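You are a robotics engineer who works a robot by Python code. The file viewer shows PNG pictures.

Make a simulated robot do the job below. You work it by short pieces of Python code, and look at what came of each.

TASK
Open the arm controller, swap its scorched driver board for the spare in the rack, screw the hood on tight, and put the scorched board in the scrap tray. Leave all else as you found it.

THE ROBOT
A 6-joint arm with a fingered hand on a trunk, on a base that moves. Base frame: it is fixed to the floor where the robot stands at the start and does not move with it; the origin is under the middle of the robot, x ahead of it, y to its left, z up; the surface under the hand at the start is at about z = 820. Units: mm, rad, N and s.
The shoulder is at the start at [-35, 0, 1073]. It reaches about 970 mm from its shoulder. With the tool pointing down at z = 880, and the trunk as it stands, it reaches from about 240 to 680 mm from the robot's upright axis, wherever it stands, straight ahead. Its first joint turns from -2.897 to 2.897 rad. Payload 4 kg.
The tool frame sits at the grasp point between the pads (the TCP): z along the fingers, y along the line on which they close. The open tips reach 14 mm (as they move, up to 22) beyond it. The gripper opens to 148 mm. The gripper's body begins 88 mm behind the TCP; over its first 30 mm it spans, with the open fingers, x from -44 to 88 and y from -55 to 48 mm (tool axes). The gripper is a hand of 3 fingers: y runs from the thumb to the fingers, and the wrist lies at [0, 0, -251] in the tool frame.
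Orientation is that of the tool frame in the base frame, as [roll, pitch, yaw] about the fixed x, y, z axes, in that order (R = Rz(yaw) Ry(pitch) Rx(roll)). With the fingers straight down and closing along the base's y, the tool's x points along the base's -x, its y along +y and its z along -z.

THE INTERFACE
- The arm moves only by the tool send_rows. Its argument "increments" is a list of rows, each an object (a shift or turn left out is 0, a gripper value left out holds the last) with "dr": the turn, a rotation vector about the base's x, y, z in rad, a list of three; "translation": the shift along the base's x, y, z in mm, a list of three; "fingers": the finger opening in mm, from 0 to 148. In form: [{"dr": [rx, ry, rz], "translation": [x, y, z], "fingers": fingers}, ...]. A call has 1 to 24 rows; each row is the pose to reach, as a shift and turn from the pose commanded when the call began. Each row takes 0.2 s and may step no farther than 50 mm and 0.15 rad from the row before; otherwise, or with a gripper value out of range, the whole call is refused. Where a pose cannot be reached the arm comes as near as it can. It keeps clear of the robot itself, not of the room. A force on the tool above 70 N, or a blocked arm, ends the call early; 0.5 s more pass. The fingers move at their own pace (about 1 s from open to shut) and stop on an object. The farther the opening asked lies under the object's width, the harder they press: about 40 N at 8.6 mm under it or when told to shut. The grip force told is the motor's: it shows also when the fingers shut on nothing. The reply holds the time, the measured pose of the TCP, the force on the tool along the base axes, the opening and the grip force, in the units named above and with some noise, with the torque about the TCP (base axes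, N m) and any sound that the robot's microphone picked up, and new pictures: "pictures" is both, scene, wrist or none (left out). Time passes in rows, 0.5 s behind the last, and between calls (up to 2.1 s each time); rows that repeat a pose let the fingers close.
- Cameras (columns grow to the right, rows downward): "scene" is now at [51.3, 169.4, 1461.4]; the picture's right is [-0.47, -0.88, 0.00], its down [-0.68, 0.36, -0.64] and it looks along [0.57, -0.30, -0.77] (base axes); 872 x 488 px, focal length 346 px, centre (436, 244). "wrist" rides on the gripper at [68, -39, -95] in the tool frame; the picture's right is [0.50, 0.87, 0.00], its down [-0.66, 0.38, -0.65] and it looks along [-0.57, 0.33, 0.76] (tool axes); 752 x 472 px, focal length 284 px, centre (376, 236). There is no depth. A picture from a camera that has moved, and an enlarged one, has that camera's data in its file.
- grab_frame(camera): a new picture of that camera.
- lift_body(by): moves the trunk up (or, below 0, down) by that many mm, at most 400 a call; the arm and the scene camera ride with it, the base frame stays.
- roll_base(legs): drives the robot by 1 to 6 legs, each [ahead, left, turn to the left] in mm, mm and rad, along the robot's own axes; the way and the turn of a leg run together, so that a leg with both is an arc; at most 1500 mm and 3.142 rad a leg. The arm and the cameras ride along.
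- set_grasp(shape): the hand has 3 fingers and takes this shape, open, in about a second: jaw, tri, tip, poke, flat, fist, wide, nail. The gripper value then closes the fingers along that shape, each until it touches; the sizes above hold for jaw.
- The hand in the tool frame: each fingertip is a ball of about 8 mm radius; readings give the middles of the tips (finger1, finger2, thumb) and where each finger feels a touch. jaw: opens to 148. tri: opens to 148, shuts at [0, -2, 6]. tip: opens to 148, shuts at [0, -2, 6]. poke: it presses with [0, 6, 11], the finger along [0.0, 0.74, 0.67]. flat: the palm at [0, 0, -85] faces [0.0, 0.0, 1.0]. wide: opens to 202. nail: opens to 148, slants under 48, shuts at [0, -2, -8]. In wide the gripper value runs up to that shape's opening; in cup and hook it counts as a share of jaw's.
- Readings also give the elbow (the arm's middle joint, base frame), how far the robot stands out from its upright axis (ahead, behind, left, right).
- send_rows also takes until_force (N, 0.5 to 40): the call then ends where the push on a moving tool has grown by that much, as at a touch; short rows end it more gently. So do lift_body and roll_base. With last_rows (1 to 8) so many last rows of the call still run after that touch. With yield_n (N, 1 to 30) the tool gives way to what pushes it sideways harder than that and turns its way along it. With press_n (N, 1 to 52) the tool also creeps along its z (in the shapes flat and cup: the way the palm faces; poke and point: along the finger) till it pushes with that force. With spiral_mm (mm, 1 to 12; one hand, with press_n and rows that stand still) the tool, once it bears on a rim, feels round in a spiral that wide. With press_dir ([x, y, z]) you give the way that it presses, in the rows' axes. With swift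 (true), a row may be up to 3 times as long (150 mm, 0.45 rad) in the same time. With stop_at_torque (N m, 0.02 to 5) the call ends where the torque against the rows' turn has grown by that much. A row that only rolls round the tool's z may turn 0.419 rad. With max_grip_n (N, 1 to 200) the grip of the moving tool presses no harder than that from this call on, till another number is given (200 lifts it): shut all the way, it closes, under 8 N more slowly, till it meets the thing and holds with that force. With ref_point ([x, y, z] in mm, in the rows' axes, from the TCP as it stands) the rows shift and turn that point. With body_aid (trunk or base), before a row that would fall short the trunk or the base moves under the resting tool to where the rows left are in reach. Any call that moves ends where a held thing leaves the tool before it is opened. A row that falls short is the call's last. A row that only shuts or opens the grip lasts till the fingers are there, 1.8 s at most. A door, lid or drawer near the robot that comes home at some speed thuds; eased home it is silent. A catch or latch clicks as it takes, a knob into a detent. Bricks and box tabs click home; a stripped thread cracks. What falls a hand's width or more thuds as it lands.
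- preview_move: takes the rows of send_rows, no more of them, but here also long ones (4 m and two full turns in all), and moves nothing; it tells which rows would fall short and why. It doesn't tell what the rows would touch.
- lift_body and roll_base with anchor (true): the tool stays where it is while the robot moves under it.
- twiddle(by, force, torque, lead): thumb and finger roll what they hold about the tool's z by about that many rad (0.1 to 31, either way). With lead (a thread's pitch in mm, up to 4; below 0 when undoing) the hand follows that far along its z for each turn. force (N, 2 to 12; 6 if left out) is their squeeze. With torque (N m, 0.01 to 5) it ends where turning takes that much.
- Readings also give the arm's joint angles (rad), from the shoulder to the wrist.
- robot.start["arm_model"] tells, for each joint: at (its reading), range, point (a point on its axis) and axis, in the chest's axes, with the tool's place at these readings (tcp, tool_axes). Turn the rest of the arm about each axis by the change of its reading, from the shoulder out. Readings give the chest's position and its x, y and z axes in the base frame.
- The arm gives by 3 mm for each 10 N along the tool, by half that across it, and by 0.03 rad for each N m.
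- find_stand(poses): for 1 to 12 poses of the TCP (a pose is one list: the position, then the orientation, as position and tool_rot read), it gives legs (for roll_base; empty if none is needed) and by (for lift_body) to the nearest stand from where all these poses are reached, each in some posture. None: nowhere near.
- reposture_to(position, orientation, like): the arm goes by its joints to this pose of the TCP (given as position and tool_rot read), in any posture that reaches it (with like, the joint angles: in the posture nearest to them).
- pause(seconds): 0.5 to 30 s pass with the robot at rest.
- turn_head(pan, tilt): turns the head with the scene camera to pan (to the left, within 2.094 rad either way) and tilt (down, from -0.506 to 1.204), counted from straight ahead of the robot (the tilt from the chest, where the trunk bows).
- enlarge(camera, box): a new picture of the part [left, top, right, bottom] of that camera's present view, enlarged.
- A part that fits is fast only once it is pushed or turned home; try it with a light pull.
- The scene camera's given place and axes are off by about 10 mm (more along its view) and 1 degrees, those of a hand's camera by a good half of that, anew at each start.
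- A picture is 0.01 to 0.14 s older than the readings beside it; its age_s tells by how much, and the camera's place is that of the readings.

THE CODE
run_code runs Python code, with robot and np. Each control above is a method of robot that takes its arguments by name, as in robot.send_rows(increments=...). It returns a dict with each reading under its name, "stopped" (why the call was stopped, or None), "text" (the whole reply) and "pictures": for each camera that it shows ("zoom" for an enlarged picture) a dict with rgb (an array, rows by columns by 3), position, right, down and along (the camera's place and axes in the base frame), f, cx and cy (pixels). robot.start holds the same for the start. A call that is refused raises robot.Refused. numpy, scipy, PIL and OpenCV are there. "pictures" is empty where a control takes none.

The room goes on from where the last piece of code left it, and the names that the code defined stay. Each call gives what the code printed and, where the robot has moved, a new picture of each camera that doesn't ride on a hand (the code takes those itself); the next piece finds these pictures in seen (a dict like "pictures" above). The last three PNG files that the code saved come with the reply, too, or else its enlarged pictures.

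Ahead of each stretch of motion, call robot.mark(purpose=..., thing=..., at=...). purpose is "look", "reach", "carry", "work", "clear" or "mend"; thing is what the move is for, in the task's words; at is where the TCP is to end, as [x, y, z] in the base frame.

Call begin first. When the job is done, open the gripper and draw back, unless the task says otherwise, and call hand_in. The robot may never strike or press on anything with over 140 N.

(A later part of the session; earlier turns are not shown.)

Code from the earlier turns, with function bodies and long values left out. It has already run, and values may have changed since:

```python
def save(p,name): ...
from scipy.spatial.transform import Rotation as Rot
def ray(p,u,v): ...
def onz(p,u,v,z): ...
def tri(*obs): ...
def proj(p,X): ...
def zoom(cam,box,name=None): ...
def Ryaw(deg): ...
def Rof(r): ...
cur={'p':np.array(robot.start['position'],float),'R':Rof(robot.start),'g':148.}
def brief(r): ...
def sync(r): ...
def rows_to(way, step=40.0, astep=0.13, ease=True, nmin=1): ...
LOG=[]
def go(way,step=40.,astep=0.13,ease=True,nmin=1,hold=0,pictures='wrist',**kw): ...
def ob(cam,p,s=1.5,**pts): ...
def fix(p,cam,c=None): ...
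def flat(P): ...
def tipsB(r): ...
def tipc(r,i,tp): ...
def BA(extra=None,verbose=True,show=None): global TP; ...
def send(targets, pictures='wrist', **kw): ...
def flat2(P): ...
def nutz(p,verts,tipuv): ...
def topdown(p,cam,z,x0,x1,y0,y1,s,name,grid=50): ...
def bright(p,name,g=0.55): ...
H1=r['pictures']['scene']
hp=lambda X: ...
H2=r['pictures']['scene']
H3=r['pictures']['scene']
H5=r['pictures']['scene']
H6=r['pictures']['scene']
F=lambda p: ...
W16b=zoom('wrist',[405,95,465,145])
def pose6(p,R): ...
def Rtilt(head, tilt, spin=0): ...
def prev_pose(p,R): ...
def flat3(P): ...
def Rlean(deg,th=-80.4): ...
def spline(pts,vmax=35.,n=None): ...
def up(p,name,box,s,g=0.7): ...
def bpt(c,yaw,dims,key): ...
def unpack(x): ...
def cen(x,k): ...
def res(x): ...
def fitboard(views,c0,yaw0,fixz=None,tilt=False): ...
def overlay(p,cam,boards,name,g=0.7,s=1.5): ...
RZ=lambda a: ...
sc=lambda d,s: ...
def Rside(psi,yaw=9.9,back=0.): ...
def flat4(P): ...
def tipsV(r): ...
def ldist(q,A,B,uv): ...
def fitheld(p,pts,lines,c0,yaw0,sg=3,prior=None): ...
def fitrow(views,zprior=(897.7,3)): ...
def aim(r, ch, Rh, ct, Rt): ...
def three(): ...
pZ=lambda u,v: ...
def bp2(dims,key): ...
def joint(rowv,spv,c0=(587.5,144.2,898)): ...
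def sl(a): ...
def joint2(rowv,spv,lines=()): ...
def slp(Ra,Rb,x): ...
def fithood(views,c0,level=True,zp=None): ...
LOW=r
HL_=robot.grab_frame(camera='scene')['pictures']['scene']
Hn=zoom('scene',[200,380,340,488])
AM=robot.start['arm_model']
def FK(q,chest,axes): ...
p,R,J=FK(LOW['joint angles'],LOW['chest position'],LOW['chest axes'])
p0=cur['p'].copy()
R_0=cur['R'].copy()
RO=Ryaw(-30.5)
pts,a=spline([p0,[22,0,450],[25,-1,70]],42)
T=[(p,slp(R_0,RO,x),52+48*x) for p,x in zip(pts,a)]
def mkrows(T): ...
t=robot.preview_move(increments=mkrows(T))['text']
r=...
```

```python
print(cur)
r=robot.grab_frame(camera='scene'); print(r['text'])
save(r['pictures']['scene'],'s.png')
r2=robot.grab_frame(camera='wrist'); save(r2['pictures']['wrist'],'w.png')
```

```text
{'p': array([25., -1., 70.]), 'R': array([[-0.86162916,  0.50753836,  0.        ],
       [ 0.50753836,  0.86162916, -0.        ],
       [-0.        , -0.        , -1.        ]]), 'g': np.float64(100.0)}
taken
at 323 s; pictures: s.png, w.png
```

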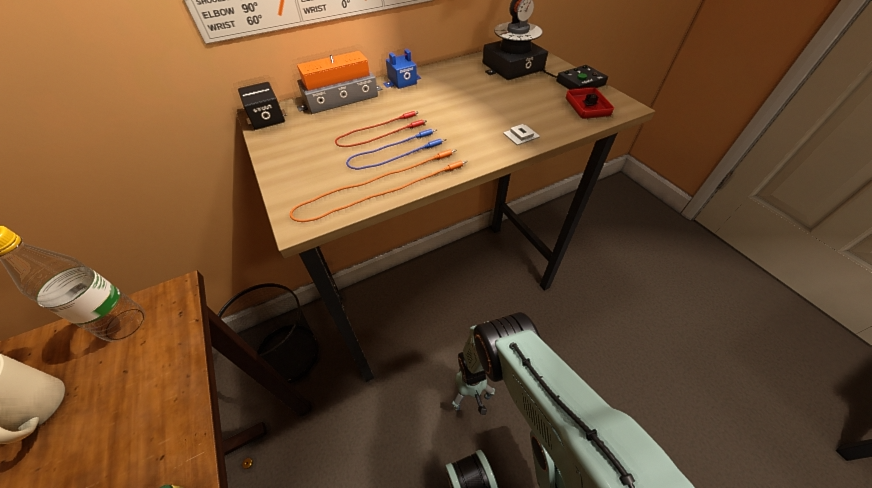

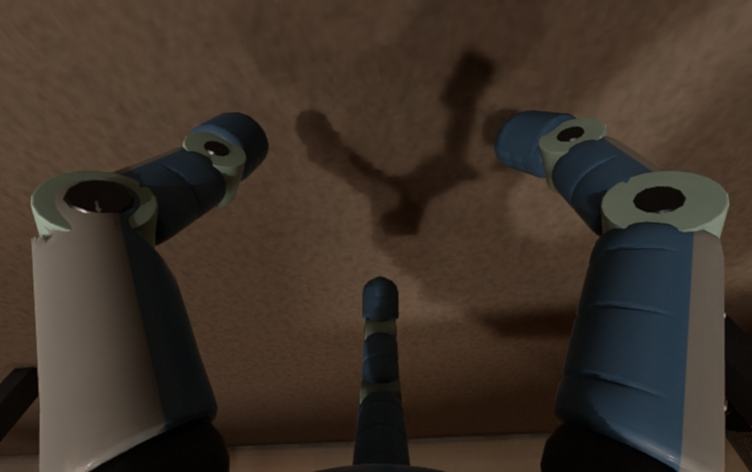

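```python
S=r['pictures']['scene']
print(onz(fix(S,'s'),247,463,8))
L=LOG[-1]; print(L['text'])
print({k:type(v) for k,v in L.items()})
names=[k for k,v in globals().items() if isinstance(v,dict) and 'rgb' in v and 'along' in v]
for k in names:
    v=globals()[k]; print(k,np.round(v['position']),np.round(v['along'],2),round(v['f']))
print(AM)
```

```text
<class 'float'>, 'shape': <class 'str'>, 'fingertips': <class 'list'>, 'joint angles': <class 'list'>, 'elbow': <class 'list'>, "joints allow a turn about the tool's z of": <class 'list'>, 'trunk travel left (down, up)': <class 'list'>, 'robot x, y, heading': <class 'list'>, 'stands out': <class 'list'>, 'chest position': <class 'list'>, 'chest axes': <class 'list'>, 'head pan, tilt': <class 'list'>, 'pictures': <class 'dict'>}
S1 [  51.  169. 1461.] [ 0.57 -0.3  -0.77] 1408
W1 [ 268. -124. 1100.] [ 0.57  0.33 -0.76] 712
S2 [  51.  169. 1461.] [ 0.57 -0.3  -0.77] 4225
W2 [ 268. -124. 1100.] [ 0.57  0.33 -0.76] 3351
S0 [  51.  169. 1461.] [ 0.57 -0.3  -0.77] 346
W0 [ 268. -124. 1100.] [ 0.57  0.33 -0.76] 284
WA [ 268. -124. 1100.] [ 0.57  0.33 -0.76] 1340
SA [  51.  169. 1461.] [ 0.57 -0.3  -0.77] 1878
W3 [ 496.  210. 1083.] [ 0.43 -0.49 -0.75] 284
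W3a [ 496.  210. 1083.] [ 0.43 -0.49 -0.75] 957
W3b [ 496.  210. 1083.] [ 0.43 -0.49 -0.75] 1186
S3 [  51.  169. 1461.] [ 0.57 -0.3  -0.77] 1300
W3c [ 496.  210. 1083.] [ 0.43 -0.49 -0.75] 924
S3b [  51.  169. 1461.] [ 0.57 -0.3  -0.77] 1690
W3d [ 496.  210. 1083.] [ 0.43 -0.49 -0.75] 632
S0f [  45.  173. 1474.] [ 0.57 -0.29 -0.77] 346
Sb [  51.  169. 1461.] [ 0.57 -0.3  -0.77] 1126
Wt [ 496.  210. 1083.] [ 0.43 -0.49 -0.75] 745
St [  51.  169. 1461.] [ 0.57 -0.3  -0.77] 3073
W4 [ 532.  230. 1046.] [ 0.42 -0.5  -0.76] 284
W4a [ 532.  230. 1046.] [ 0.42 -0.5  -0.76] 638
S4 [  51.  169. 1461.] [ 0.57 -0.3  -0.77] 2112
W4b [ 532.  230. 1046.] [ 0.42 -0.5  -0.76] 1253
W4c [ 532.  230. 1046.] [ 0.42 -0.5  -0.76] 1253
W4d [ 532.  230. 1046.] [ 0.42 -0.5  -0.76] 1787
q [ 526.  187. 1039.] [ 0.42 -0.52 -0.74] 1489
W5 [ 536.  226. 1016.] [ 0.42 -0.5  -0.75] 638
S5 [  51.  169. 1461.] [ 0.57 -0.3  -0.77] 2817
W5d [ 536.  226. 1016.] [ 0.42 -0.5  -0.75] 1675
W6 [ 534.  226. 1018.] [ 0.42 -0.5  -0.76] 638
W6d [ 534.  226. 1018.] [ 0.42 -0.5  -0.76] 1675
W7 [ 531.  227. 1018.] [ 0.43 -0.5  -0.75] 638
W7d [ 531.  227. 1018.] [ 0.43 -0.5  -0.75] 1675
W8 [ 610.   94. 1025.] [-0.22  0.61 -0.76] 638
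W8d [ 610.   94. 1025.] [-0.22  0.61 -0.76] 1675
S8 [  51.  169. 1461.] [ 0.57 -0.3  -0.77] 2817
W8f [ 610.   94. 1025.] [-0.22  0.61 -0.76] 284
Sr [  51.  169. 1461.] [ 0.57 -0.3  -0.77] 845
W9 [ 609.   93. 1040.] [-0.22  0.62 -0.75] 284
S9 [  51.  169. 1461.] [ 0.57 -0.3  -0.77] 1878
b [-341.  185. 1461.] [ 0.61 -0.19 -0.77] 812
W10 [ 607.   93. 1040.] [-0.22  0.62 -0.75] 284
Sn [  51.  169. 1461.] [ 0.57 -0.3  -0.77] 346
W11 [ 398.  150. 1105.] [ 0.42 -0.5  -0.76] 284
H1 [  23.  255. 1440.] [ 0.3   0.28 -0.91] 346
H2 [  13.  151. 1444.] [ 0.25 -0.38 -0.89] 346
H3 [ -55.  268. 1440.] [-0.19  0.36 -0.91] 346
W12 [ 603.  -70. 1155.] [-0.11  0.64 -0.76] 284
H4 [-341.  184. 1461.] [ 0.61 -0.19 -0.77] 346
W13 [ 205.  -72. 1154.] [-0.11  0.64 -0.76] 284
Hz [-341.  184. 1461.] [ 0.61 -0.19 -0.77] 2817
W14 [ 106. -138. 1225.] [ 0.38 -0.53 -0.76] 284
H5 [-464.  281. 1455.] [-0.29  0.51 -0.81] 346
H6 [-462.  142. 1451.] [-0.27 -0.47 -0.84] 346
W15 [ -28.  363. 1184.] [-0.17  0.63 -0.76] 284
H7 [  57.  183. 1461.] [ 0.61 -0.19 -0.77] 346
W16 [ 370.  362. 1186.] [-0.17  0.63 -0.76] 284
W16a [ 370.  362. 1186.] [-0.17  0.63 -0.76] 838
W16b [ 370.  362. 1186.] [-0.17  0.63 -0.76] 2681
W17 [ 531.  224. 1052.] [ 0.5  -0.49 -0.71] 284
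W17a [ 531.  224. 1052.] [ 0.5  -0.49 -0.71] 638
W18 [536. 226. 992.] [ 0.5  -0.49 -0.72] 284
W19 [536. 226. 992.] [ 0.5  -0.49 -0.72] 284
S19 [  58.  183. 1461.] [ 0.61 -0.19 -0.77] 1610
W19a [536. 226. 992.] [ 0.5  -0.49 -0.72] 745
W19b [536. 226. 992.] [ 0.5  -0.49 -0.72] 971
W20 [ 539.  226. 1054.] [ 0.5  -0.49 -0.71] 284
S20 [  58.  183. 1461.] [ 0.61 -0.19 -0.77] 1470
W21 [ 363. -127.  941.] [ 0.5  -0.49 -0.71] 284
S21 [  58.  183. 1461.] [ 0.61 -0.19 -0.77] 2253
W21a [ 363. -127.  941.] [ 0.5  -0.49 -0.71] 1489
S21b [  58.  183. 1461.] [ 0.61 -0.19 -0.77] 5541
S21c [  58.  183. 1461.] [ 0.61 -0.19 -0.77] 5541
W22 [ 534.  205. 1041.] [ 0.46 -0.5  -0.73] 284
W22a [ 534.  205. 1041.] [ 0.46 -0.5  -0.73] 788
W22b [ 534.  205. 1041.] [ 0.46 -0.5  -0.73] 1218
W22c [ 534.  205. 1041.] [ 0.46 -0.5  -0.73] 1340
W22d [ 534.  205. 1041.] [ 0.46 -0.5  -0.73] 2437
W23 [548. 204. 992.] [ 0.43 -0.5  -0.76] 638
S23 [  58.  183. 1461.] [ 0.61 -0.19 -0.77] 2600
W23b [548. 204. 992.] [ 0.43 -0.5  -0.76] 957
W24 [550. 204. 994.] [ 0.42 -0.5  -0.76] 638
S24 [  58.  184. 1461.] [ 0.61 -0.19 -0.77] 2600
W25 [ 550.  204. 1008.] [ 0.42 -0.5  -0.76] 638
S25 [  58.  183. 1461.] [ 0.61 -0.19 -0.77] 2600
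W26 [ 523.  191. 1040.] [ 0.43 -0.5  -0.75] 284
W26a [ 523.  191. 1040.] [ 0.43 -0.5  -0.75] 1489
S26 [  58.  183. 1461.] [ 0.61 -0.19 -0.77] 4829
W27 [ 277. -399.  979.] [ 0.61  0.24 -0.76] 284
S27 [  58.  183. 1461.] [ 0.61 -0.19 -0.77] 2253
S27b [  58.  183. 1461.] [ 0.61 -0.19 -0.77] 2253
W28 [ 277. -397.  943.] [ 0.61  0.23 -0.76] 558
S28 [  58.  183. 1461.] [ 0.61 -0.19 -0.77] 2253
W29 [424. -92. 971.] [ 0.51  0.41 -0.76] 284
W29a [424. -92. 971.] [ 0.51  0.41 -0.76] 1489
S29 [  58.  183. 1461.] [ 0.61 -0.19 -0.77] 2253
W30 [423. -93. 937.] [ 0.51  0.42 -0.75] 894
W31 [424. -94. 939.] [ 0.51  0.42 -0.75] 894
W32 [ 425. -100.  938.] [ 0.51  0.41 -0.76] 894
W33 [436.  11. 937.] [ 0.42 -0.5  -0.75] 894
W34 [435.   9. 964.] [ 0.42 -0.5  -0.75] 894
W35 [413. -34. 972.] [ 0.6  -0.12 -0.79] 284
S35 [  58.  183. 1461.] [ 0.61 -0.19 -0.77] 1690
W35a [413. -34. 972.] [ 0.6  -0.12 -0.79] 1489
W35b [413. -34. 972.] [ 0.6  -0.12 -0.79] 1489
W35c [413. -34. 972.] [ 0.6  -0.12 -0.79] 788
W36 [412. -34. 948.] [ 0.6  -0.12 -0.79] 894
S36 [  58.  183. 1461.] [ 0.61 -0.19 -0.77] 2817
W37 [412. -34. 948.] [ 0.6  -0.12 -0.79] 993
S37 [  58.  183. 1461.] [ 0.61 -0.19 -0.77] 2817
W38 [412. -33. 970.] [ 0.6  -0.12 -0.79] 993
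W39 [ 517.  162. 1045.] [ 0.59 -0.13 -0.79] 284
W39a [ 516.  162. 1045.] [ 0.6  -0.13 -0.79] 838
Za [ 512.  164. 1000.] [ 0.62 -0.15 -0.77] 3351
Zb [ 512.  164. 1000.] [ 0.62 -0.15 -0.77] 2681
Zc [ 512.  164. 1000.] [ 0.62 -0.15 -0.77] 2437
W40 [ 513.  165. 1005.] [ 0.62 -0.15 -0.77] 284
Zd [ 512.  164. 1000.] [ 0.62 -0.15 -0.77] 3351
Ze [ 512.  164. 1000.] [ 0.62 -0.15 -0.77] 2681
W44 [ 528.   94. 1023.] [ 0.5   0.41 -0.76] 705
S44 [  58.  183. 1461.] [ 0.61 -0.19 -0.77] 2600
W45 [ 528.   94. 1013.] [ 0.5   0.42 -0.76] 705
S45 [  58.  183. 1461.] [ 0.61 -0.19 -0.77] 4225
Ya [ 528.   96. 1008.] [ 0.51  0.42 -0.75] 2257
Yb [  58.  183. 1461.] [ 0.61 -0.19 -0.77] 8450
W47 [ 360. -127.  993.] [ 0.5  -0.48 -0.72] 284
S47 [  58.  183. 1461.] [ 0.61 -0.19 -0.77] 2253
W47a [ 360. -127.  993.] [ 0.5  -0.48 -0.72] 788
W48 [ 359. -124.  942.] [ 0.5  -0.48 -0.72] 284
W49 [ 537.  225. 1050.] [ 0.5  -0.48 -0.72] 284
W49a [ 537.  225. 1050.] [ 0.5  -0.48 -0.72] 838
W49b [ 537.  225. 1050.] [ 0.5  -0.48 -0.72] 1489
S49 [  58.  183. 1461.] [ 0.61 -0.19 -0.77] 1610
Wl [ 537.  225. 1050.] [ 0.5  -0.48 -0.72] 1340
W50a [ 538.  229. 1016.] [ 0.47 -0.49 -0.74] 838
S50 [  58.  183. 1461.] [ 0.61 -0.19 -0.77] 1779
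W50b [ 538.  229. 1016.] [ 0.47 -0.49 -0.74] 1489
W51a [538. 231. 991.] [ 0.46 -0.49 -0.74] 838
S51 [  58.  183. 1461.] [ 0.61 -0.19 -0.77] 1779
S52 [  58.  183. 1461.] [ 0.61 -0.19 -0.77] 1779
HL_ [-275.  185. 1237.] [ 0.61 -0.19 -0.77] 346
Hn [-275.  185. 1237.] [ 0.61 -0.19 -0.77] 1565
S [-274.  185. 1237.] [ 0.61 -0.19 -0.77] 346
{'at': [0.24871, -0.04206, 0.0, 2.11028, 0.05253, 0.90967, -1.8483], 'range': [[-2.86234, 2.86234], [-1.46608, 2.05949], [0.0, 0.0], [0.03491, 2.56563], [-2.86234, 2.86234], [-2.00713, 2.00713], [-3.00197, 3.00197]], 'point': [[30.0, 0.0, -167.5], [30.0, 0.0, 0.0], [25.4, 1.2, 112.2], [51.6, -5.5, 375.7], [163.3, -33.9, 356.3], [363.5, -84.7, 244.2], [375.3, -84.7, 175.2]], 'axis': [[0.0, 0.0, -1.0], [0.2461, 0.9692, 0.0], [0.0, 0.0, 0.0], [0.2461, 0.9692, 0.0], [0.8518, -0.2163, -0.4771], [0.2701, 0.9617, 0.0462], [0.1687, 0.0, -0.9857]], 'slides': [False, False, False, False, False, False, False], 'tcp': [405.8, -84.7, -2.9], 'tool_axes': [[-0.9857, 0.0001, -0.1687], [0.0001, 1.0, 0.0], [0.1687, 0.0, -0.9857]]}
at 323 s; pictures: none, as the robot has not moved
```

```python
print(onz(fix(S,'s'),247,463,8))
print(L['text'])
bright(H5,'a.png',0.6);bright(H1,'b.png',0.6);bright(H3,'c.png',0.6)
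```

```text
[ 58.58749127 719.16116135   8.        ]
t: 323.1
position: [24.4, -0.8, 69.5]
tool_rot: [3.141, -0.002, 2.611]
force: [-0.1, -0.3, -0.2]
wrist_torque: [0.01, 0.01, -0.02]
finger_gap: 97.8
finger_force: 0.1
shape: tip
fingertips: [[50.1, 28.7, 6.6], [-48.7, 29.4, 6.2], [0.1, -58.0, 6.8]]
joint angles: [0.0, 1.775, 0.0, 0.942, 0.005, 0.182, -1.052]
elbow: [-73.8, -3.8, 655.6]
joints allow a turn about the tool's z of: [4.014, -1.92]
trunk travel left (down, up): [0.0, 317.0]
robot x, y, heading: [-380.0, 2.8, -0.009]
stands out: [488.0, 307.0, 353.0, 260.0]
chest position: [-422.7, 0.9, 858.5]
chest axes: [[0.9702, -0.0063, -0.2421], [0.0064, 1.0, 0.0], [0.2421, -0.0016, 0.9703]]
head pan, tilt: [-0.302, 0.874]
at 323 s; pictures: a.png, b.png, c.png
```

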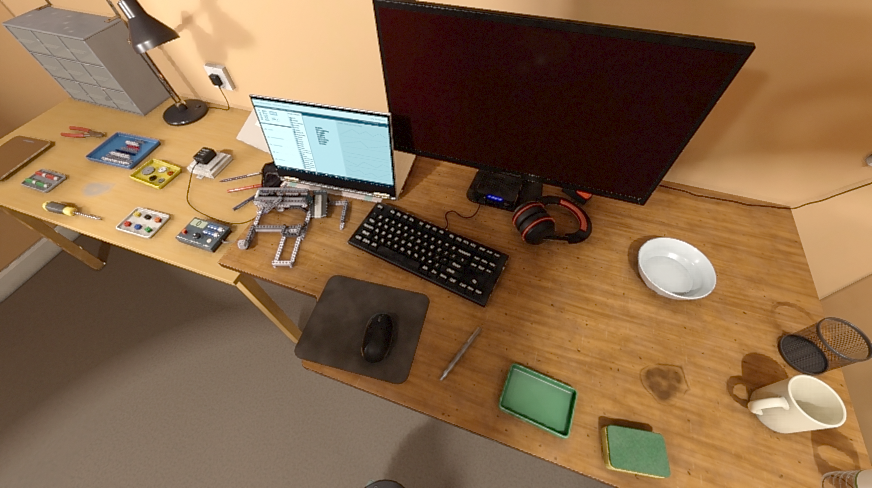

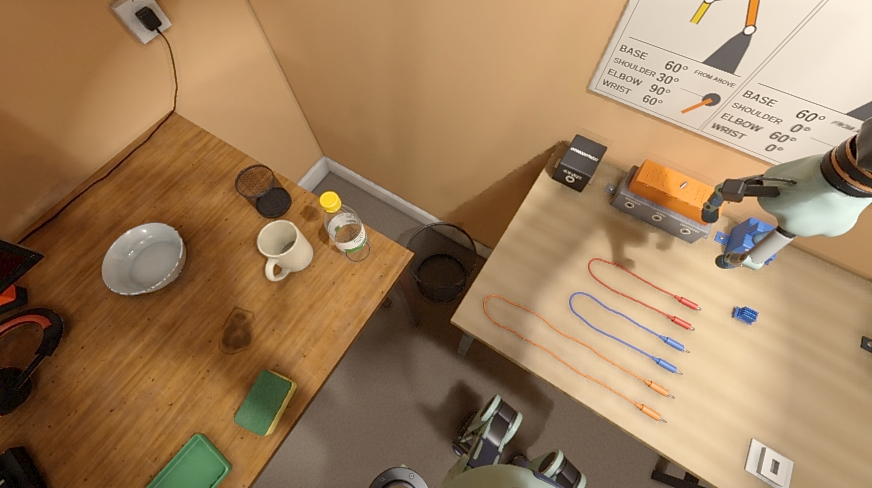

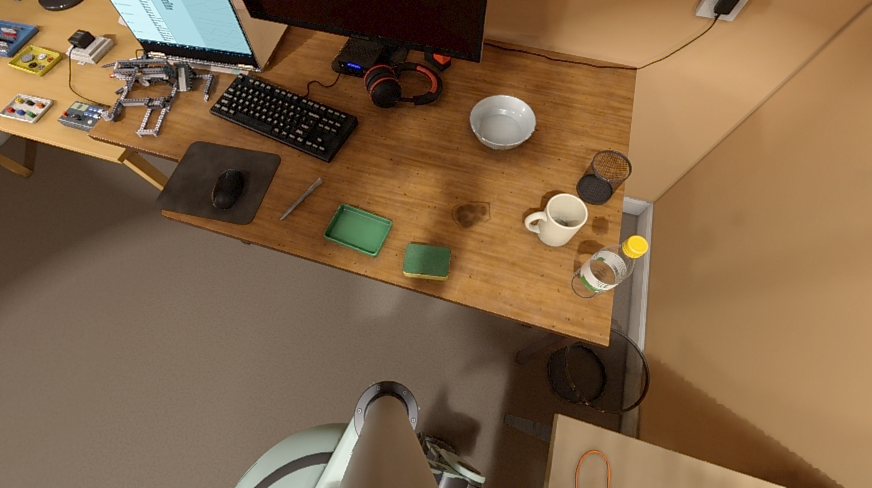

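```python
z1=zoom('scene',[150,250,400,488]);bright(z1,'a.png',0.5)
ch=L['chest position'];ax=L['chest axes']
p,Rr,pts=FK(L['joint angles'],ch,ax);print(p.round(),pts.round())
from scipy.optimize import least_squares
def ik_plane(d,z,tilt,ch=ch,ax=ax):
    base=np.array([-380,2.8])
    def res(x):
        q=[0,x[0],0,x[1],0,x[2],-1.05]
        p,Rr,pts=FK(q,ch,ax)
        return [p[0]-base[0]-d,p[2]-z,300*(Rr[0,2]-np.sin(tilt))]
    s=least_squares(res,[1.8,.9,.2],bounds=([-1.46,.035,-2],[2.059,2.56,2]))
    q=[0,s.x[0],0,s.x[1],0,s.x[2],-1.05];p,Rr,pts=FK(q,ch,ax)
    return s.x.round(3),np.round(s.fun,1),np.c_[pts[:,0]-base[0],pts[:,2]].round()
for d,z,t in [(405,70,0),(405,35,0),(380,35,0),(350,35,0),(405,16,0),(420,30,.08),(443,16,.15),(465,16,.3)]:
    x,f,pp=ik_plane(d,z,t);print(d,z,t,x,f,pp[[1,3,5]].tolist())
```

```text
[26. -2. 71.] [[-434.    1.  689.]
 [-394.    1.  851.]
 [-292.    0.  803.]
 [ -73.   -1.  654.]
 [ -16.   -2.  553.]
 [  26.   -2.  321.]
 [  26.   -2.  251.]]
405 70 0 [1.776 0.945 0.176] [-0.  0. -0.] [[-14.0, 851.0], [307.0, 654.0], [405.0, 321.0]]
405 35 0 [1.93  0.687 0.28 ] [-0.  0.  0.] [[-14.0, 851.0], [273.0, 607.0], [405.0, 286.0]]
380 35 0 [1.888 0.836 0.173] [ 0. -0.  0.] [[-14.0, 851.0], [283.0, 620.0], [380.0, 286.0]]
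350 35 0 [1.86  0.972 0.066] [ 0.  0. -0.] [[-14.0, 851.0], [289.0, 628.0], [350.0, 286.0]]
405 16 0 [2.059 0.451 0.387] [-0.1  0.1  0.1] [[-14.0, 851.0], [239.0, 572.0], [405.0, 267.0]]
420 30 0.08 [1.95  0.667 0.2  ] [-0.  0.  0.] [[-14.0, 851.0], [268.0, 602.0], [400.0, 280.0]]
443 16 0.15 [2.059 0.455 0.231] [-1.3  2.4  0.8] [[-14.0, 851.0], [239.0, 572.0], [404.0, 266.0]]
465 16 0.3 [2.059 0.502 0.034] [-1.6  3.3  0.5] [[-14.0, 851.0], [239.0, 572.0], [389.0, 259.0]]
at 323 s; pictures: a.png
```

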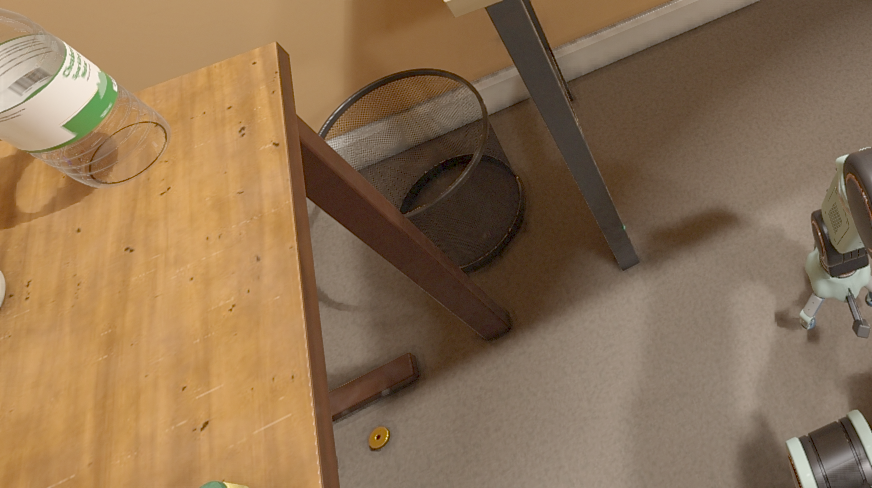

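```python
print(robot.start['text'] if 'text' in robot.start else robot.start.keys())
c10,s10=np.cos(np.radians(10)),np.sin(np.radians(10))
def AB(p): return np.array([p[0]*c10+p[1]*s10,-p[0]*s10+p[1]*c10])
def XY(a,b): return np.array([a*c10-b*s10,a*s10+b*c10])
zf=fix(z1,'s')
print('nut',onz(zf,379,436,10),AB(onz(zf,379,436,10)))
for u,v in [(277,43),(297,250),(320,487)]: print('edge top',AB(onz(zf,u,v,741)).round(1))
for u,v in [(487,341),(510,330),(420,378),(412,353),(335,420),(623,269),(639,262)]: print('floor',(u,v),AB(onz(zf,u,v,0)).round(1))
h=-0.009
pT=np.array([-380+425*np.cos(h),2.8+425*np.sin(h),32.]);RT=Rtilt(h,0.08,np.radians(30))
print(prev_pose(pT,RT)['text'])
print(ik_plane(425,32,.08))
z2=zoom('scene',[430,290,730,488]);bright(z2,'a.png',0.6)
```

```text
t: 0.0
position: [334.7, -84.8, 1007.3]
tool_rot: [-3.141, -0.001, 3.141]
force: [-0.3, 0.0, 0.1]
wrist_torque: [0.01, -0.01, 0.0]
finger_gap: 148.0
finger_force: 0.2
shape: jaw
fingertips: [[70.4, 41.7, 6.1], [-70.9, 41.0, 7.0], [-0.3, -82.4, 5.5]]
joint angles: [0.248, -0.042, 0.0, 2.11, 0.052, 0.909, -1.848]
elbow: [51.6, -3.7, 1439.0]
trunk travel left (down, up): [-225.0, 92.0]
robot x, y, heading: [-0.5, -0.4, -0.001]
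stands out: [418.0, 302.0, 357.0, 260.0]
chest position: [-65.1, -0.2, 1077.3]
chest axes: [[0.9857, 0.0, -0.1686], [0.0, 1.0, 0.0], [0.1686, 0.0, 0.9857]]
head pan, tilt: [-0.489, 0.876]
nut [ 58.87182706 717.67633555  10.        ] [182.60061955 696.55023392]
edge top [285.1 456.3]
edge top [ 78.  456.1]
edge top [-80.3 455.9]
floor (487, 341) [241.6 522.7]
floor (510, 330) [240.4 485. ]
floor (420, 378) [237.7 630.3]
floor (412, 353) [281.  635.1]
floor (335, 420) [239.9 757.6]
floor (623, 269) [245.4 286.1]
floor (639, 262) [243.5 257.3]
every row is in reach
fingertips at the last pose, as now bent (base frame): [[16.0, 49.0, 23.0], [102.0, -1.0, 30.0], [16.0, -51.0, 23.0]]
(array([1.951, 0.65 , 0.216]), array([-0.,  0.,  0.]), array([[-54., 689.],
       [-14., 851.],
       [ 78., 786.],
       [268., 601.],
       [336., 507.],
       [405., 282.],
       [411., 212.]]))
at 323 s; pictures: scene, a.png
```

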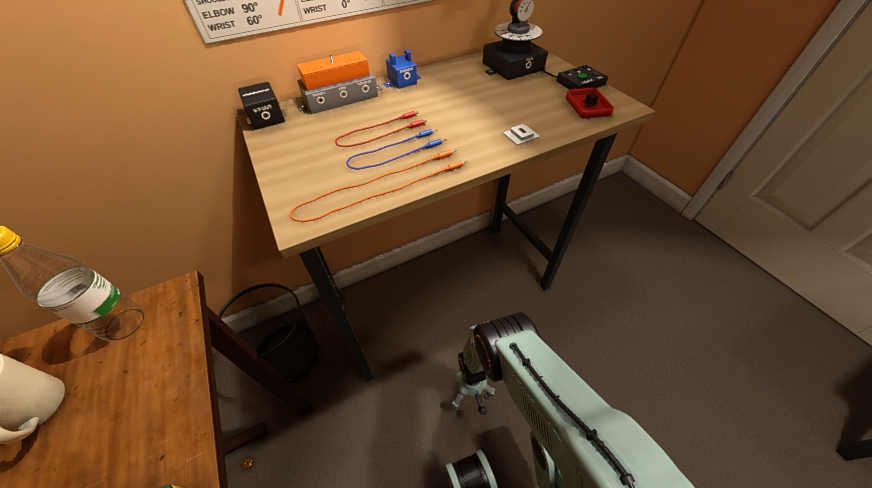

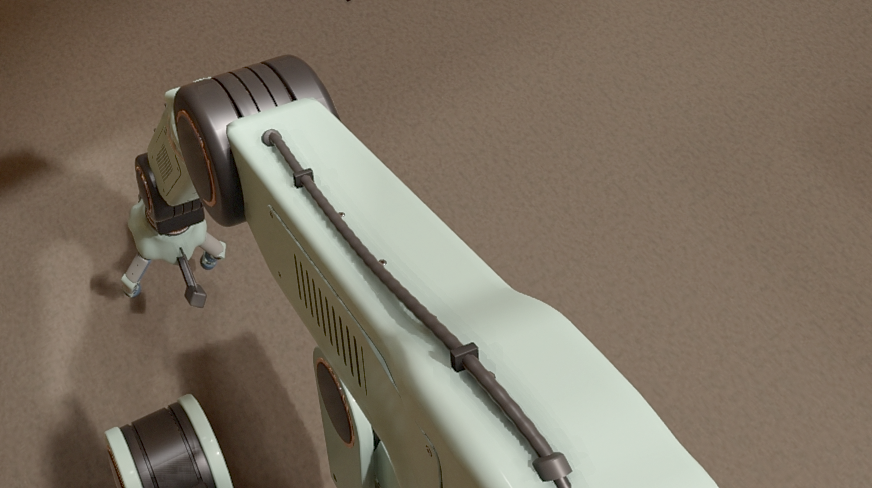

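```python
q2f=fix(z2,'s')
def ony(p,u,v,y):
    o,d=ray(p,u,v);return o+d*(y-o[1])/d[1]
sh=np.array([-394,851.]);el=np.array([-73,654.]);e1=(el-sh)/np.linalg.norm(el-sh);e2=np.array([-e1[1],e1[0]])
def loc(X): v=X[[0,2]]-sh;return np.array([v@e1,v@e2]).round(1)
for nm,u,v in [('cable end',270,137),('clip1',303,177),('clip2',463,356),('collar',551,466)]:
    print(nm,loc(ony(q2f,u,v,0)))
# half width from matched corners
for w in (25,30,35,40,45,50):
    print(w,'L',loc(ony(q2f,232,125,w)),'R',loc(ony(q2f,318,99,-w)),'| L',loc(ony(q2f,398,345,w)),'R',loc(ony(q2f,512,289,-w)),'| R',loc(ony(q2f,560,310,-w)),loc(ony(q2f,718,487,-w)))
for w in (40,45,50,55,60): print(w,'drum centre',loc(ony(q2f,197,155,w)),'rim',loc(ony(q2f,178,95,w)),loc(ony(q2f,222,222,w)))
```

```text
cable end [350.9  17.8]
clip1 [304.1  18.7]
clip2 [149.3  31.6]
collar [95.4 29.5]
25 L [353.3  35.1] R [323.6  57. ] | L [162.3  36.3] R [147.4  63.1] | R [119.1  78.4] [48.  68.3]
30 L [338.8  46.5] R [334.   48.9] | L [153.7  47.6] R [153.6  55.1] | R [124.6  70.8] [51.8 60.4]
35 L [324.2  57.8] R [344.3  40.8] | L [145.2  58.9] R [159.7  47.2] | R [130.1  63.2] [55.6 52.6]
40 L [309.6  69.2] R [354.7  32.6] | L [136.6  70.3] R [165.9  39.2] | R [135.6  55.6] [59.4 44.7]
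45 L [295.   80.6] R [365.1  24.5] | L [128.   81.6] R [172.1  31.2] | R [141.1  48. ] [63.1 36.8]
50 L [280.4  92. ] R [375.5  16.4] | L [119.4  93. ] R [178.2  23.2] | R [146.6  40.3] [66.9 29. ]
40 drum centre [397.9 -15.7] rim [423.1  21.8] [361.5 -48.5]
45 drum centre [380.3  -1.4] rim [404.6  34.8] [345.1 -33. ]
50 drum centre [362.6  13. ] rim [386.1  47.9] [328.7 -17.5]
55 drum centre [345.   27.3] rim [367.5  60.9] [312.3  -2.1]
60 drum centre [327.3  41.6] rim [349.   73.9] [295.9  13.4]
at 323 s; pictures: none, as the robot has not moved
```

```python
stand1=XY(-46.4,191);H=np.radians(75.8)
tcp1=stand1+425*np.array([np.cos(H),np.sin(H)])
robot.mark(purpose='mend',thing='dropped thumb nut (fetch it)',at=[float(tcp1[0]),float(tcp1[1]),34.])
pT[2]=34
p0=cur['p'].copy();R0_=cur['R'].copy()
T=[(p0+(pT-p0)*x,slp(R0_,RT,x),100) for x in (.2,.55,.85,1)]
r=send(T,pictures='none',max_grip_n=5)
bx,by,bh=r['robot x, y, heading'];print(bx,by,bh,r['joint angles'],r['elbow'],r['trunk travel left (down, up)'])
dv=stand1-np.array([bx,by]);ah=dv@[np.cos(H),np.sin(H)];lf=dv@[-np.sin(H),np.cos(H)]
print(ah,lf,H-bh)
if not r['stopped'] and r['elbow'][2]<615:
    r=robot.roll_base(legs=[[0,0,float(H-bh)],[float(ah),float(lf),0]]);sync(r);LOG.append(r);print(r['text'])
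    Wn=robot.grab_frame(camera='wrist')['pictures']['wrist'];bright(Wn,'w.png',0.55)
```

```text
{'t': 324.4, 'position': [44.1, -1.7, 33.9], 'tool_rot': [3.1, 0.071, 2.608], 'force': [0.2, -0.4, 0.6], 'wrist_torque': [-0.02, 0.01, -0.03], 'finger_gap': 97.8, 'finger_force': 0.1, 'fingertips': [[50.1, 28.7, 6.6], [-48.7, 29.4, 6.2], [0.1, -58.0, 6.8]], 'stopped': None}
-380.0 2.8 -0.009 [0.0, 1.934, 0.0, 0.681, 0.005, 0.202, -1.052] [-109.3, -2.6, 604.5] [0.0, 317.0]
245.6968730728938 -248.4584207864795 1.3319595730117015
t: 330.3
position: [24.6, 591.2, 33.9]
tool_rot: [3.1, 0.069, -2.347]
force: [-0.7, 0.7, -0.3]
wrist_torque: [0.01, -0.02, 0.0]
finger_gap: 97.8
finger_force: 0.2
shape: tip
fingertips: [[50.1, 28.7, 6.6], [-48.7, 29.4, 6.2], [0.1, -58.0, 6.8]]
joint angles: [0.0, 1.934, 0.0, 0.681, 0.007, 0.201, -1.054]
elbow: [-10.4, 439.8, 603.2]
trunk travel left (down, up): [0.0, 317.0]
robot x, y, heading: [-82.1, 172.8, 1.322]
stands out: [504.0, 307.0, 352.0, 260.0]
chest position: [-90.7, 137.2, 858.0]
chest axes: [[0.2397, 0.9401, -0.2425], [-0.969, 0.2472, 0.0004], [0.0603, 0.2349, 0.9702]]
head pan, tilt: [-0.302, 0.874]
at 330 s; pictures: scene, w.png
```

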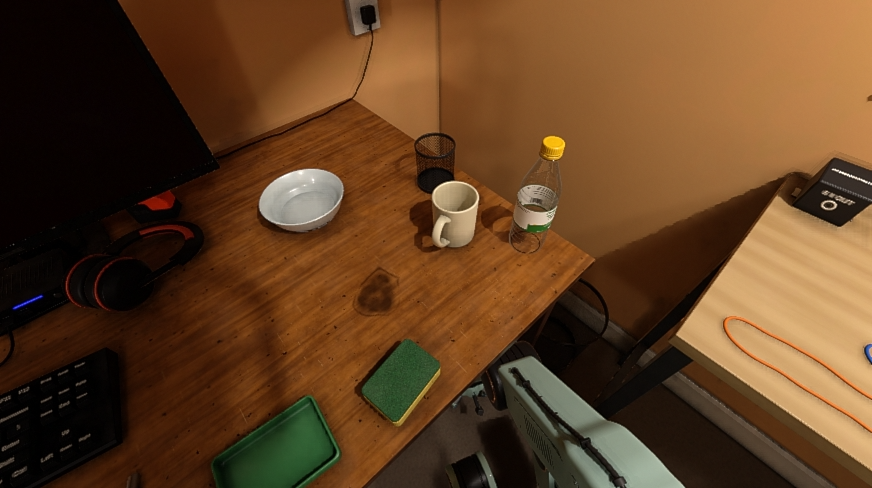

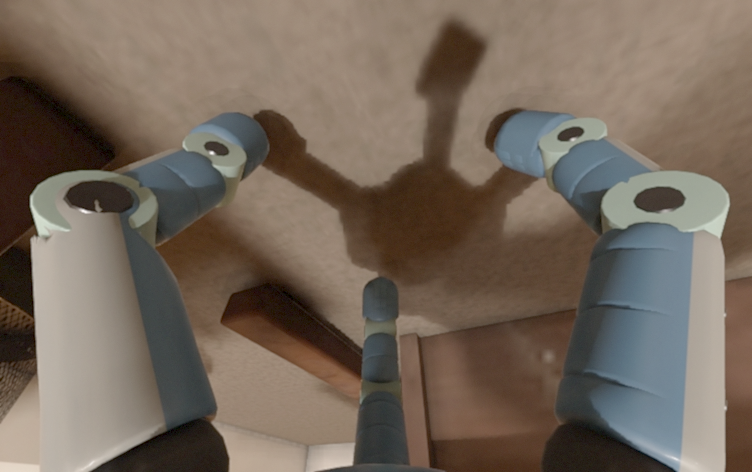

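```python
Wf=fix(Wn,'w');print('nut px',proj(Wf,[57,715,10]),proj(Wf,[57,715,0]))
za=zoom('wrist',[280,250,480,400]);bright(za,'a.png',0.5)
Sx=robot.grab_frame(camera='scene')['pictures']['scene'];Sf=fix(Sx,'s')
print('table corner',tri((zf,277,43),(Sf,596,259)))
for u,v in [(596,259),(480,373),(362,487)]: print('edge',AB(onz(Sf,u,v,741)).round(1))
print('desk corner',AB(onz(Sf,674,336,821)).round(1))
for u,v in [(420,337),(560,312)]: print('drawer foot',AB(onz(Wf,u,v,0)).round(1))
for u,v in [(266,283),(232,293),(118,152),(25,78)]: print('foot',AB(onz(Wf,u,v,0)).round(1))
print(AB(r['position']),AB(r['robot x, y, heading']))
zb=zoom('scene',[400,280,772,488]);bright(zb,'b.png',0.6)
```

```text
nut px [378.11195784 315.30968537] [378.14240013 304.20962259]
table corner (array([197. , 496.1, 745.4]), [0.2, 0.2])
edge [283.9 455.3]
edge [-18.9 453.5]
edge [-222.8  453.9]
desk corner [175.5 304.2]
drawer foot [168.4 767.4]
drawer foot [ 44.4 768.5]
foot [244.6 632.1]
foot [278.5 632.1]
foot [235.9 516.8]
foot [236.7 481. ]
[126.88707336 577.94659841] [-50.84631142 184.43129511]
at 330 s; pictures: a.png, b.png
```

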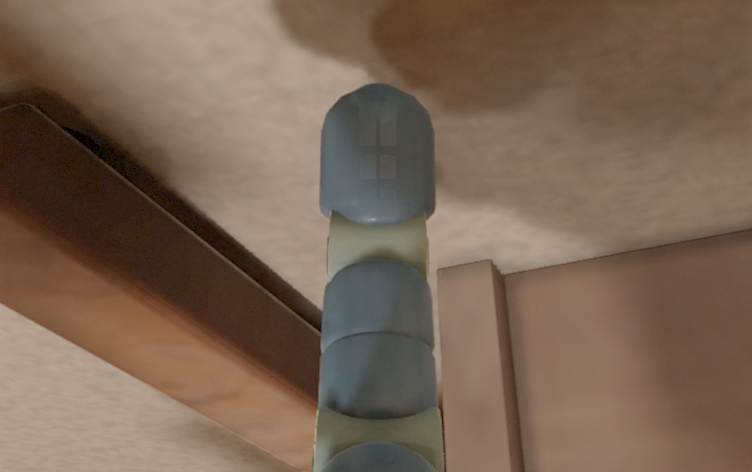

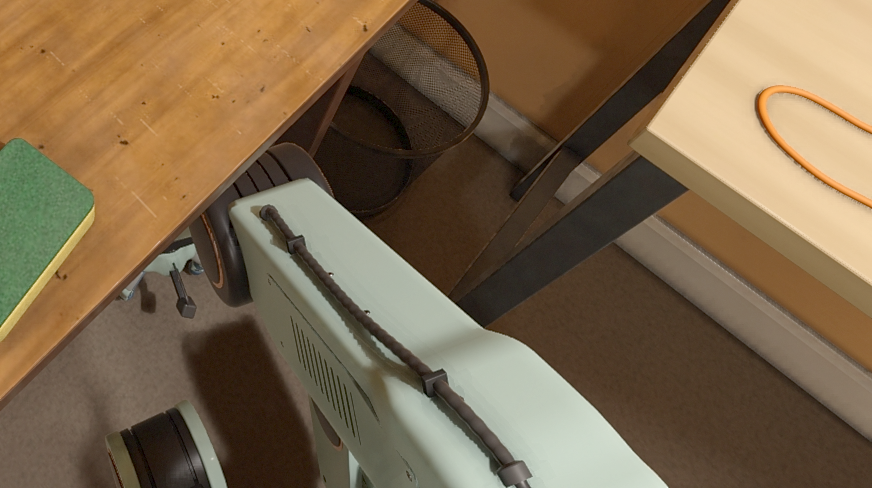

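```python
def clear(d,z,t,bb,ang=24.2):
    x,f,pp=ik_plane(d,z,t);s_=pp[1];e_=pp[3];e1=(e_-s_)/np.linalg.norm(e_-s_);e2=np.array([-e1[1],e1[0]])
    k=(720-s_[1]-52*e2[1])/e1[1];dd=s_[0]+k*e1[0]+52*e2[0]
    return x,f,round(453-bb-(dd*np.cos(np.radians(ang))+31*np.sin(np.radians(ang))),1)
for d,z,t in [(425,34,.08),(421,25,.08),(421,19,.08),(410,22,.04),(400,25.5,0),(390,26.5,-.04),(400,29,0),(400,14.6,0),(395,14.6,0),(400,30,0)]:
    print(d,z,t,clear(d,z,t,234.5))
```

```text
425 34 0.08 (array([1.94 , 0.67 , 0.207]), array([-0., -0., -0.]), np.float64(7.5))
421 25 0.08 (array([1.983, 0.606, 0.229]), array([0., 0., 0.]), np.float64(22.5))
421 19 0.08 (array([2.024, 0.53 , 0.263]), array([-0., -0., -0.]), np.float64(35.4))
410 22 0.04 (array([1.995, 0.586, 0.276]), array([-0.,  0.,  0.]), np.float64(26.7))
400 25.5 0 (array([1.972, 0.628, 0.297]), array([0., 0., 0.]), np.float64(18.7))
390 26.5 -0.04 (array([1.967, 0.636, 0.333]), array([-0.,  0.,  0.]), np.float64(17.5))
400 29 0 (array([1.952, 0.664, 0.281]), array([-0., -0., -0.]), np.float64(12.3))
400 14.6 0 (array([2.049, 0.485, 0.362]), array([ 0., -0.,  0.]), np.float64(43.0))
395 14.6 0 (array([2.03 , 0.538, 0.329]), array([0., 0., 0.]), np.float64(37.6))
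400 30 0 (array([1.946, 0.674, 0.277]), array([0., 0., 0.]), np.float64(10.2))
at 330 s; pictures: none, as the robot has not moved
```

```python
def basepose(r):
    bx,by,bh=r['robot x, y, heading'];return np.array([bx,by,0.]),np.array([np.cos(bh),np.sin(bh),0]),np.array([-np.sin(bh),np.cos(bh),0]),bh
B,Fw,Lf,bh=basepose(r)
pT=B+423*Fw+[0,0,26];RT=Rtilt(bh,0.08,np.radians(30))
robot.mark(purpose='mend',thing='dropped thumb nut (reach over it)',at=[float(v) for v in pT+50*Fw])
p0=cur['p'].copy();R0_=cur['R'].copy()
T=[(p0+(pT-p0)*x,slp(R0_,RT,x),g) for x,g in ((.3,120),(.7,140),(1,148))]
r=send(T,pictures='wrist',max_grip_n=5)
print(r['joint angles'],r['elbow'])
Wa=r['pictures']['wrist'];za=zoom('wrist',[280,250,480,400]);bright(za,'a.png',0.5)
if not r['stopped']:
    r=robot.roll_base(legs=[[50,0,0]],until_force=6);sync(r);LOG.append(r);print(r['text'])
    Wn=robot.grab_frame(camera='wrist')['pictures']['wrist'];bright(Wn,'w.png',0.55)
    zb=zoom('wrist',[315,260,441,350]);bright(zb,'b.png',0.5)
```

```text
{'t': 331.3, 'position': [21.7, 582.4, 24.9], 'tool_rot': [3.1, 0.069, -2.347], 'force': [0.6, 0.2, -0.3], 'wrist_torque': [0.04, 0.0, 0.02], 'finger_gap': 148.0, 'finger_force': 0.0, 'fingertips': [[70.0, 40.4, 6.5], [-71.2, 41.7, 5.9], [0.1, -82.1, 6.2]], 'stopped': None}
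[0.0, 1.962, 0.0, 0.658, 0.002, 0.195, -1.047] [-15.7, 435.7, 595.2]
t: 332.7
position: [34.7, 630.7, 26.2]
tool_rot: [3.102, 0.071, -2.347]
force: [0.5, 0.5, -0.8]
wrist_torque: [-0.01, 0.0, -0.02]
finger_gap: 147.2
finger_force: 0.1
shape: tip
fingertips: [[70.7, 41.2, 6.1], [-71.2, 41.7, 5.9], [0.1, -82.1, 6.2]]
joint angles: [0.0, 1.962, 0.0, 0.658, 0.002, 0.195, -1.047]
elbow: [-5.0, 480.7, 597.9]
trunk travel left (down, up): [0.0, 317.0]
robot x, y, heading: [-71.3, 224.3, 1.318]
stands out: [511.0, 306.0, 352.0, 260.0]
chest position: [-78.4, 186.9, 859.2]
chest axes: [[0.2398, 0.9399, -0.2431], [-0.969, 0.2472, 0.0], [0.0601, 0.2356, 0.97]]
head pan, tilt: [-0.3, 0.876]
at 333 s; pictures: scene, a.png, w.png, b.png
```

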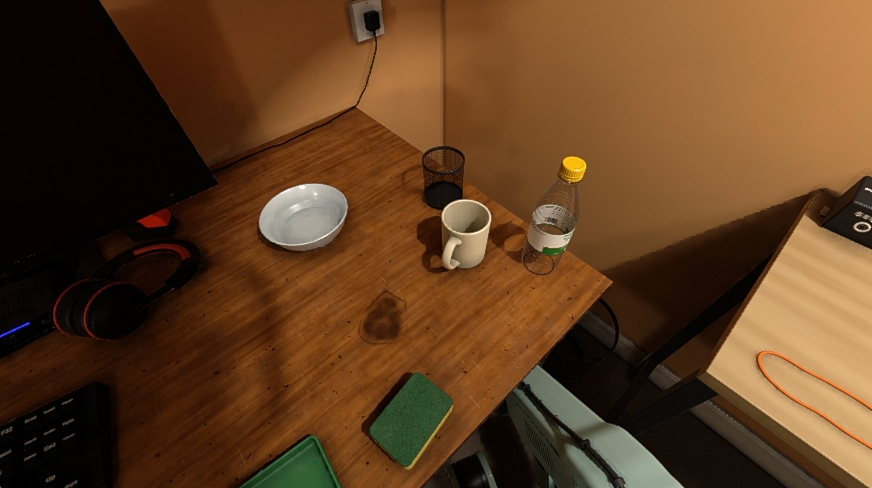

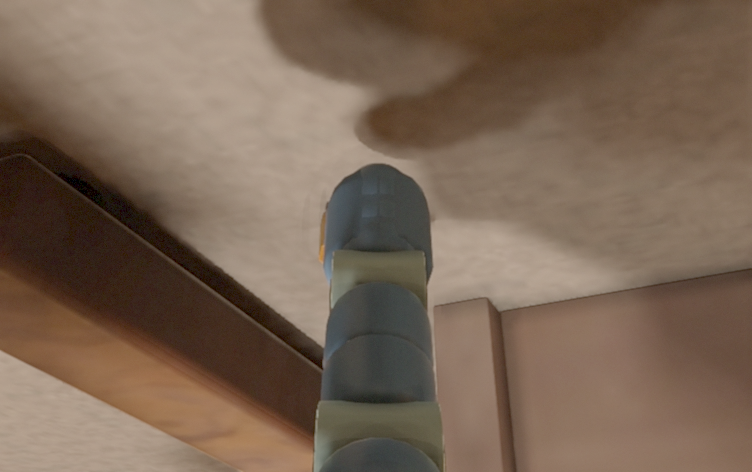

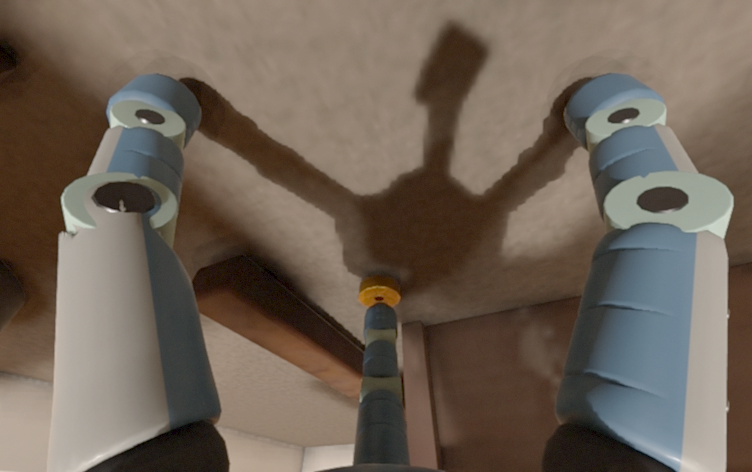

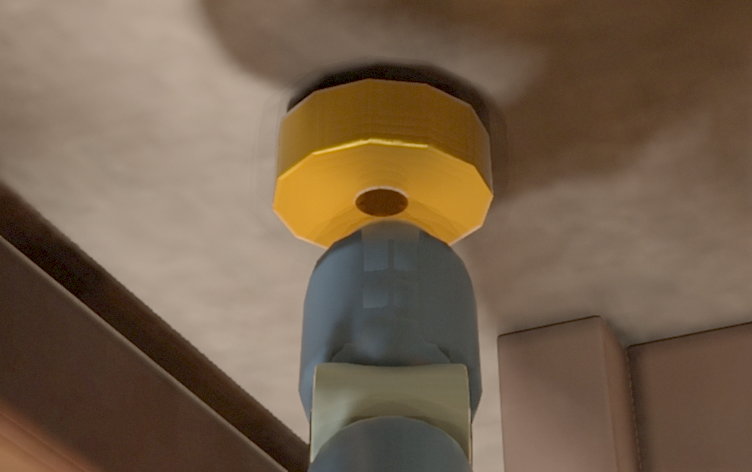

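```python
def nutfit(zp,uc,vc,wpx,D=28.):
    q=fix(zp,'w');o,d=ray(q,uc,vc);return o+d*(D*q['f']/wpx)/(d@q['along'])
zq=fix(zb,'w')
print('by size',nutfit(zb,382.5,201,221))
for z in (9,10,11,12.5): print(z,onz(zq,382,201,z).round(1),'near top corner',onz(zq,368,141,z).round(1))
X=onz(zq,368,141,11);o,d=ray(zq,368,79);t=np.linalg.norm((X-o)[:2])/np.linalg.norm(d[:2]);print('lower edge',o+d*t)
p=np.array(r['position']);Rr=Rof(r)
tips=np.array([p+Rr@np.array(t_) for t_ in r['fingertips']]);print(tips.round(1))
print('finger2 px',proj(zq,tips[1]))
B,Fw,Lf,bh=basepose(r);print(AB(B))
for nm,X in (('nut',onz(zq,382,201,11)),('tip',tips[1]),('tcp',p)): print(nm,round((X-B)@Fw,1),round((X-B)@Lf,1))
zs=zoom('scene',[430,320,730,488]);bright(zs,'a.png',0.6)
```

```text
by size [ 55.15553785 714.30785079  12.18103815]
9 [ 56.5 719.4   9. ] near top corner [ 54.8 705.4   9. ]
10 [ 56.1 717.8  10. ] near top corner [ 54.4 703.9  10. ]
11 [ 55.7 716.2  11. ] near top corner [ 54.  702.5  11. ]
12.5 [ 55.1 713.8  12.5] near top corner [ 53.4 700.3  12.5]
lower edge [ 54.07625416 702.4684044    1.78463486]
[[-44.  609.6  16.7]
 [ 54.8 710.9  27. ]
 [ 93.5 573.8  16.8]]
finger2 px [378.44866815 295.67608655]
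[-31.26750654 233.27349407]
nut 508.0 0.1
tip 502.7 -0.3
tcp 420.0 -1.0
at 333 s; pictures: a.png
```

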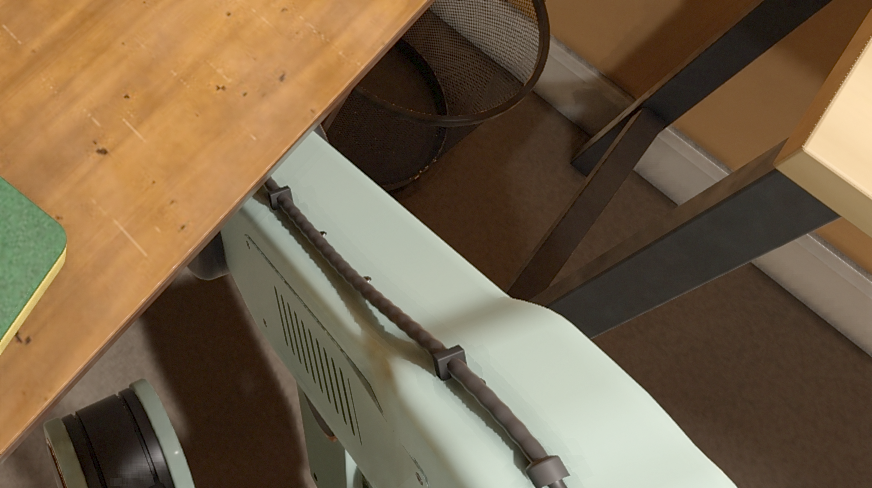

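```python
NUT=np.array([55.1,714.2,12.2])
p0=cur['p'].copy();R0_=cur['R'].copy()
RT=Rot.from_rotvec(Lf*0.012).as_matrix()@R0_   # a little less tilt
print('tilt',np.arcsin(R0_[:,2]@Fw),np.arcsin(RT[:,2]@Fw))
robot.mark(purpose='mend',thing='dropped thumb nut (put a fingertip on it)',at=[float(v) for v in p0+3.5*Fw-[0,0,7]])
T=[(p0+2.5*Fw+0.3*Lf-[0,0,1],slp(R0_,RT,.6),None),(p0+3.5*Fw+0.4*Lf-[0,0,2.5],RT,None)]+[(p0+3.5*Fw+0.4*Lf-[0,0,z],RT,None) for z in (4,5,6,7,8,9)]
r=send(T,pictures='wrist',until_force=2.0,max_grip_n=10)
print(r['text'])
p=np.array(r['position']);Rr=Rof(r);print(np.array([p+Rr@np.array(t_) for t_ in r['fingertips']]).round(1))
bright(r['pictures']['wrist'],'w.png',.55);zb=zoom('wrist',[315,260,441,350]);bright(zb,'b.png',0.5)
```

```text
tilt 0.08126881504002902 0.06926882298639506
{'t': 334.8, 'position': [34.5, 635.5, 19.0], 'tool_rot': [3.099, 0.063, -2.346], 'force': [-0.8, -0.7, 0.9], 'wrist_torque': [0.1, -0.04, 0.0], 'finger_gap': 147.2, 'finger_force': 0.0, 'fingertips': [[70.7, 41.2, 6.1], [-71.2, 41.7, 5.9], [0.1, -82.1, 6.2]], 'stopped': "stopped in row 8: the force on the tool changed by as much as was asked; the commanded pose now lies on the row's line, as far along as the tool got"}
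t: 334.8
position: [34.5, 635.5, 19.0]
tool_rot: [3.099, 0.063, -2.346]
force: [-0.8, -0.7, 0.9]
wrist_torque: [0.1, -0.04, 0.0]
finger_gap: 147.2
finger_force: 0.0
shape: tip
fingertips: [[70.7, 41.2, 6.1], [-71.2, 41.7, 5.9], [0.1, -82.1, 6.2]]
touch: [-, [-71.5, 41.6, 12.5], -]
joint angles: [0.0, 2.019, 0.0, 0.536, 0.01, 0.265, -1.056]
elbow: [-5.3, 468.1, 581.1]
joints allow a turn about the tool's z of: [4.014, -1.92]
trunk travel left (down, up): [0.0, 317.0]
robot x, y, heading: [-65.7, 221.6, 1.322]
stands out: [515.0, 307.0, 353.0, 260.0]
chest position: [-80.3, 185.1, 857.5]
chest axes: [[0.2398, 0.9402, -0.242], [-0.969, 0.2471, 0.0], [0.0598, 0.2345, 0.9703]]
head pan, tilt: [-0.302, 0.874]
stopped in row 8: the force on the tool changed by as much as was asked; the commanded pose now lies on the row's line, as far along as the tool got
[[-44.3 614.3  10.2]
 [ 54.5 715.8  19.4]
 [ 93.3 578.6   9.3]]
at 335 s; pictures: scene, w.png, b.png
```

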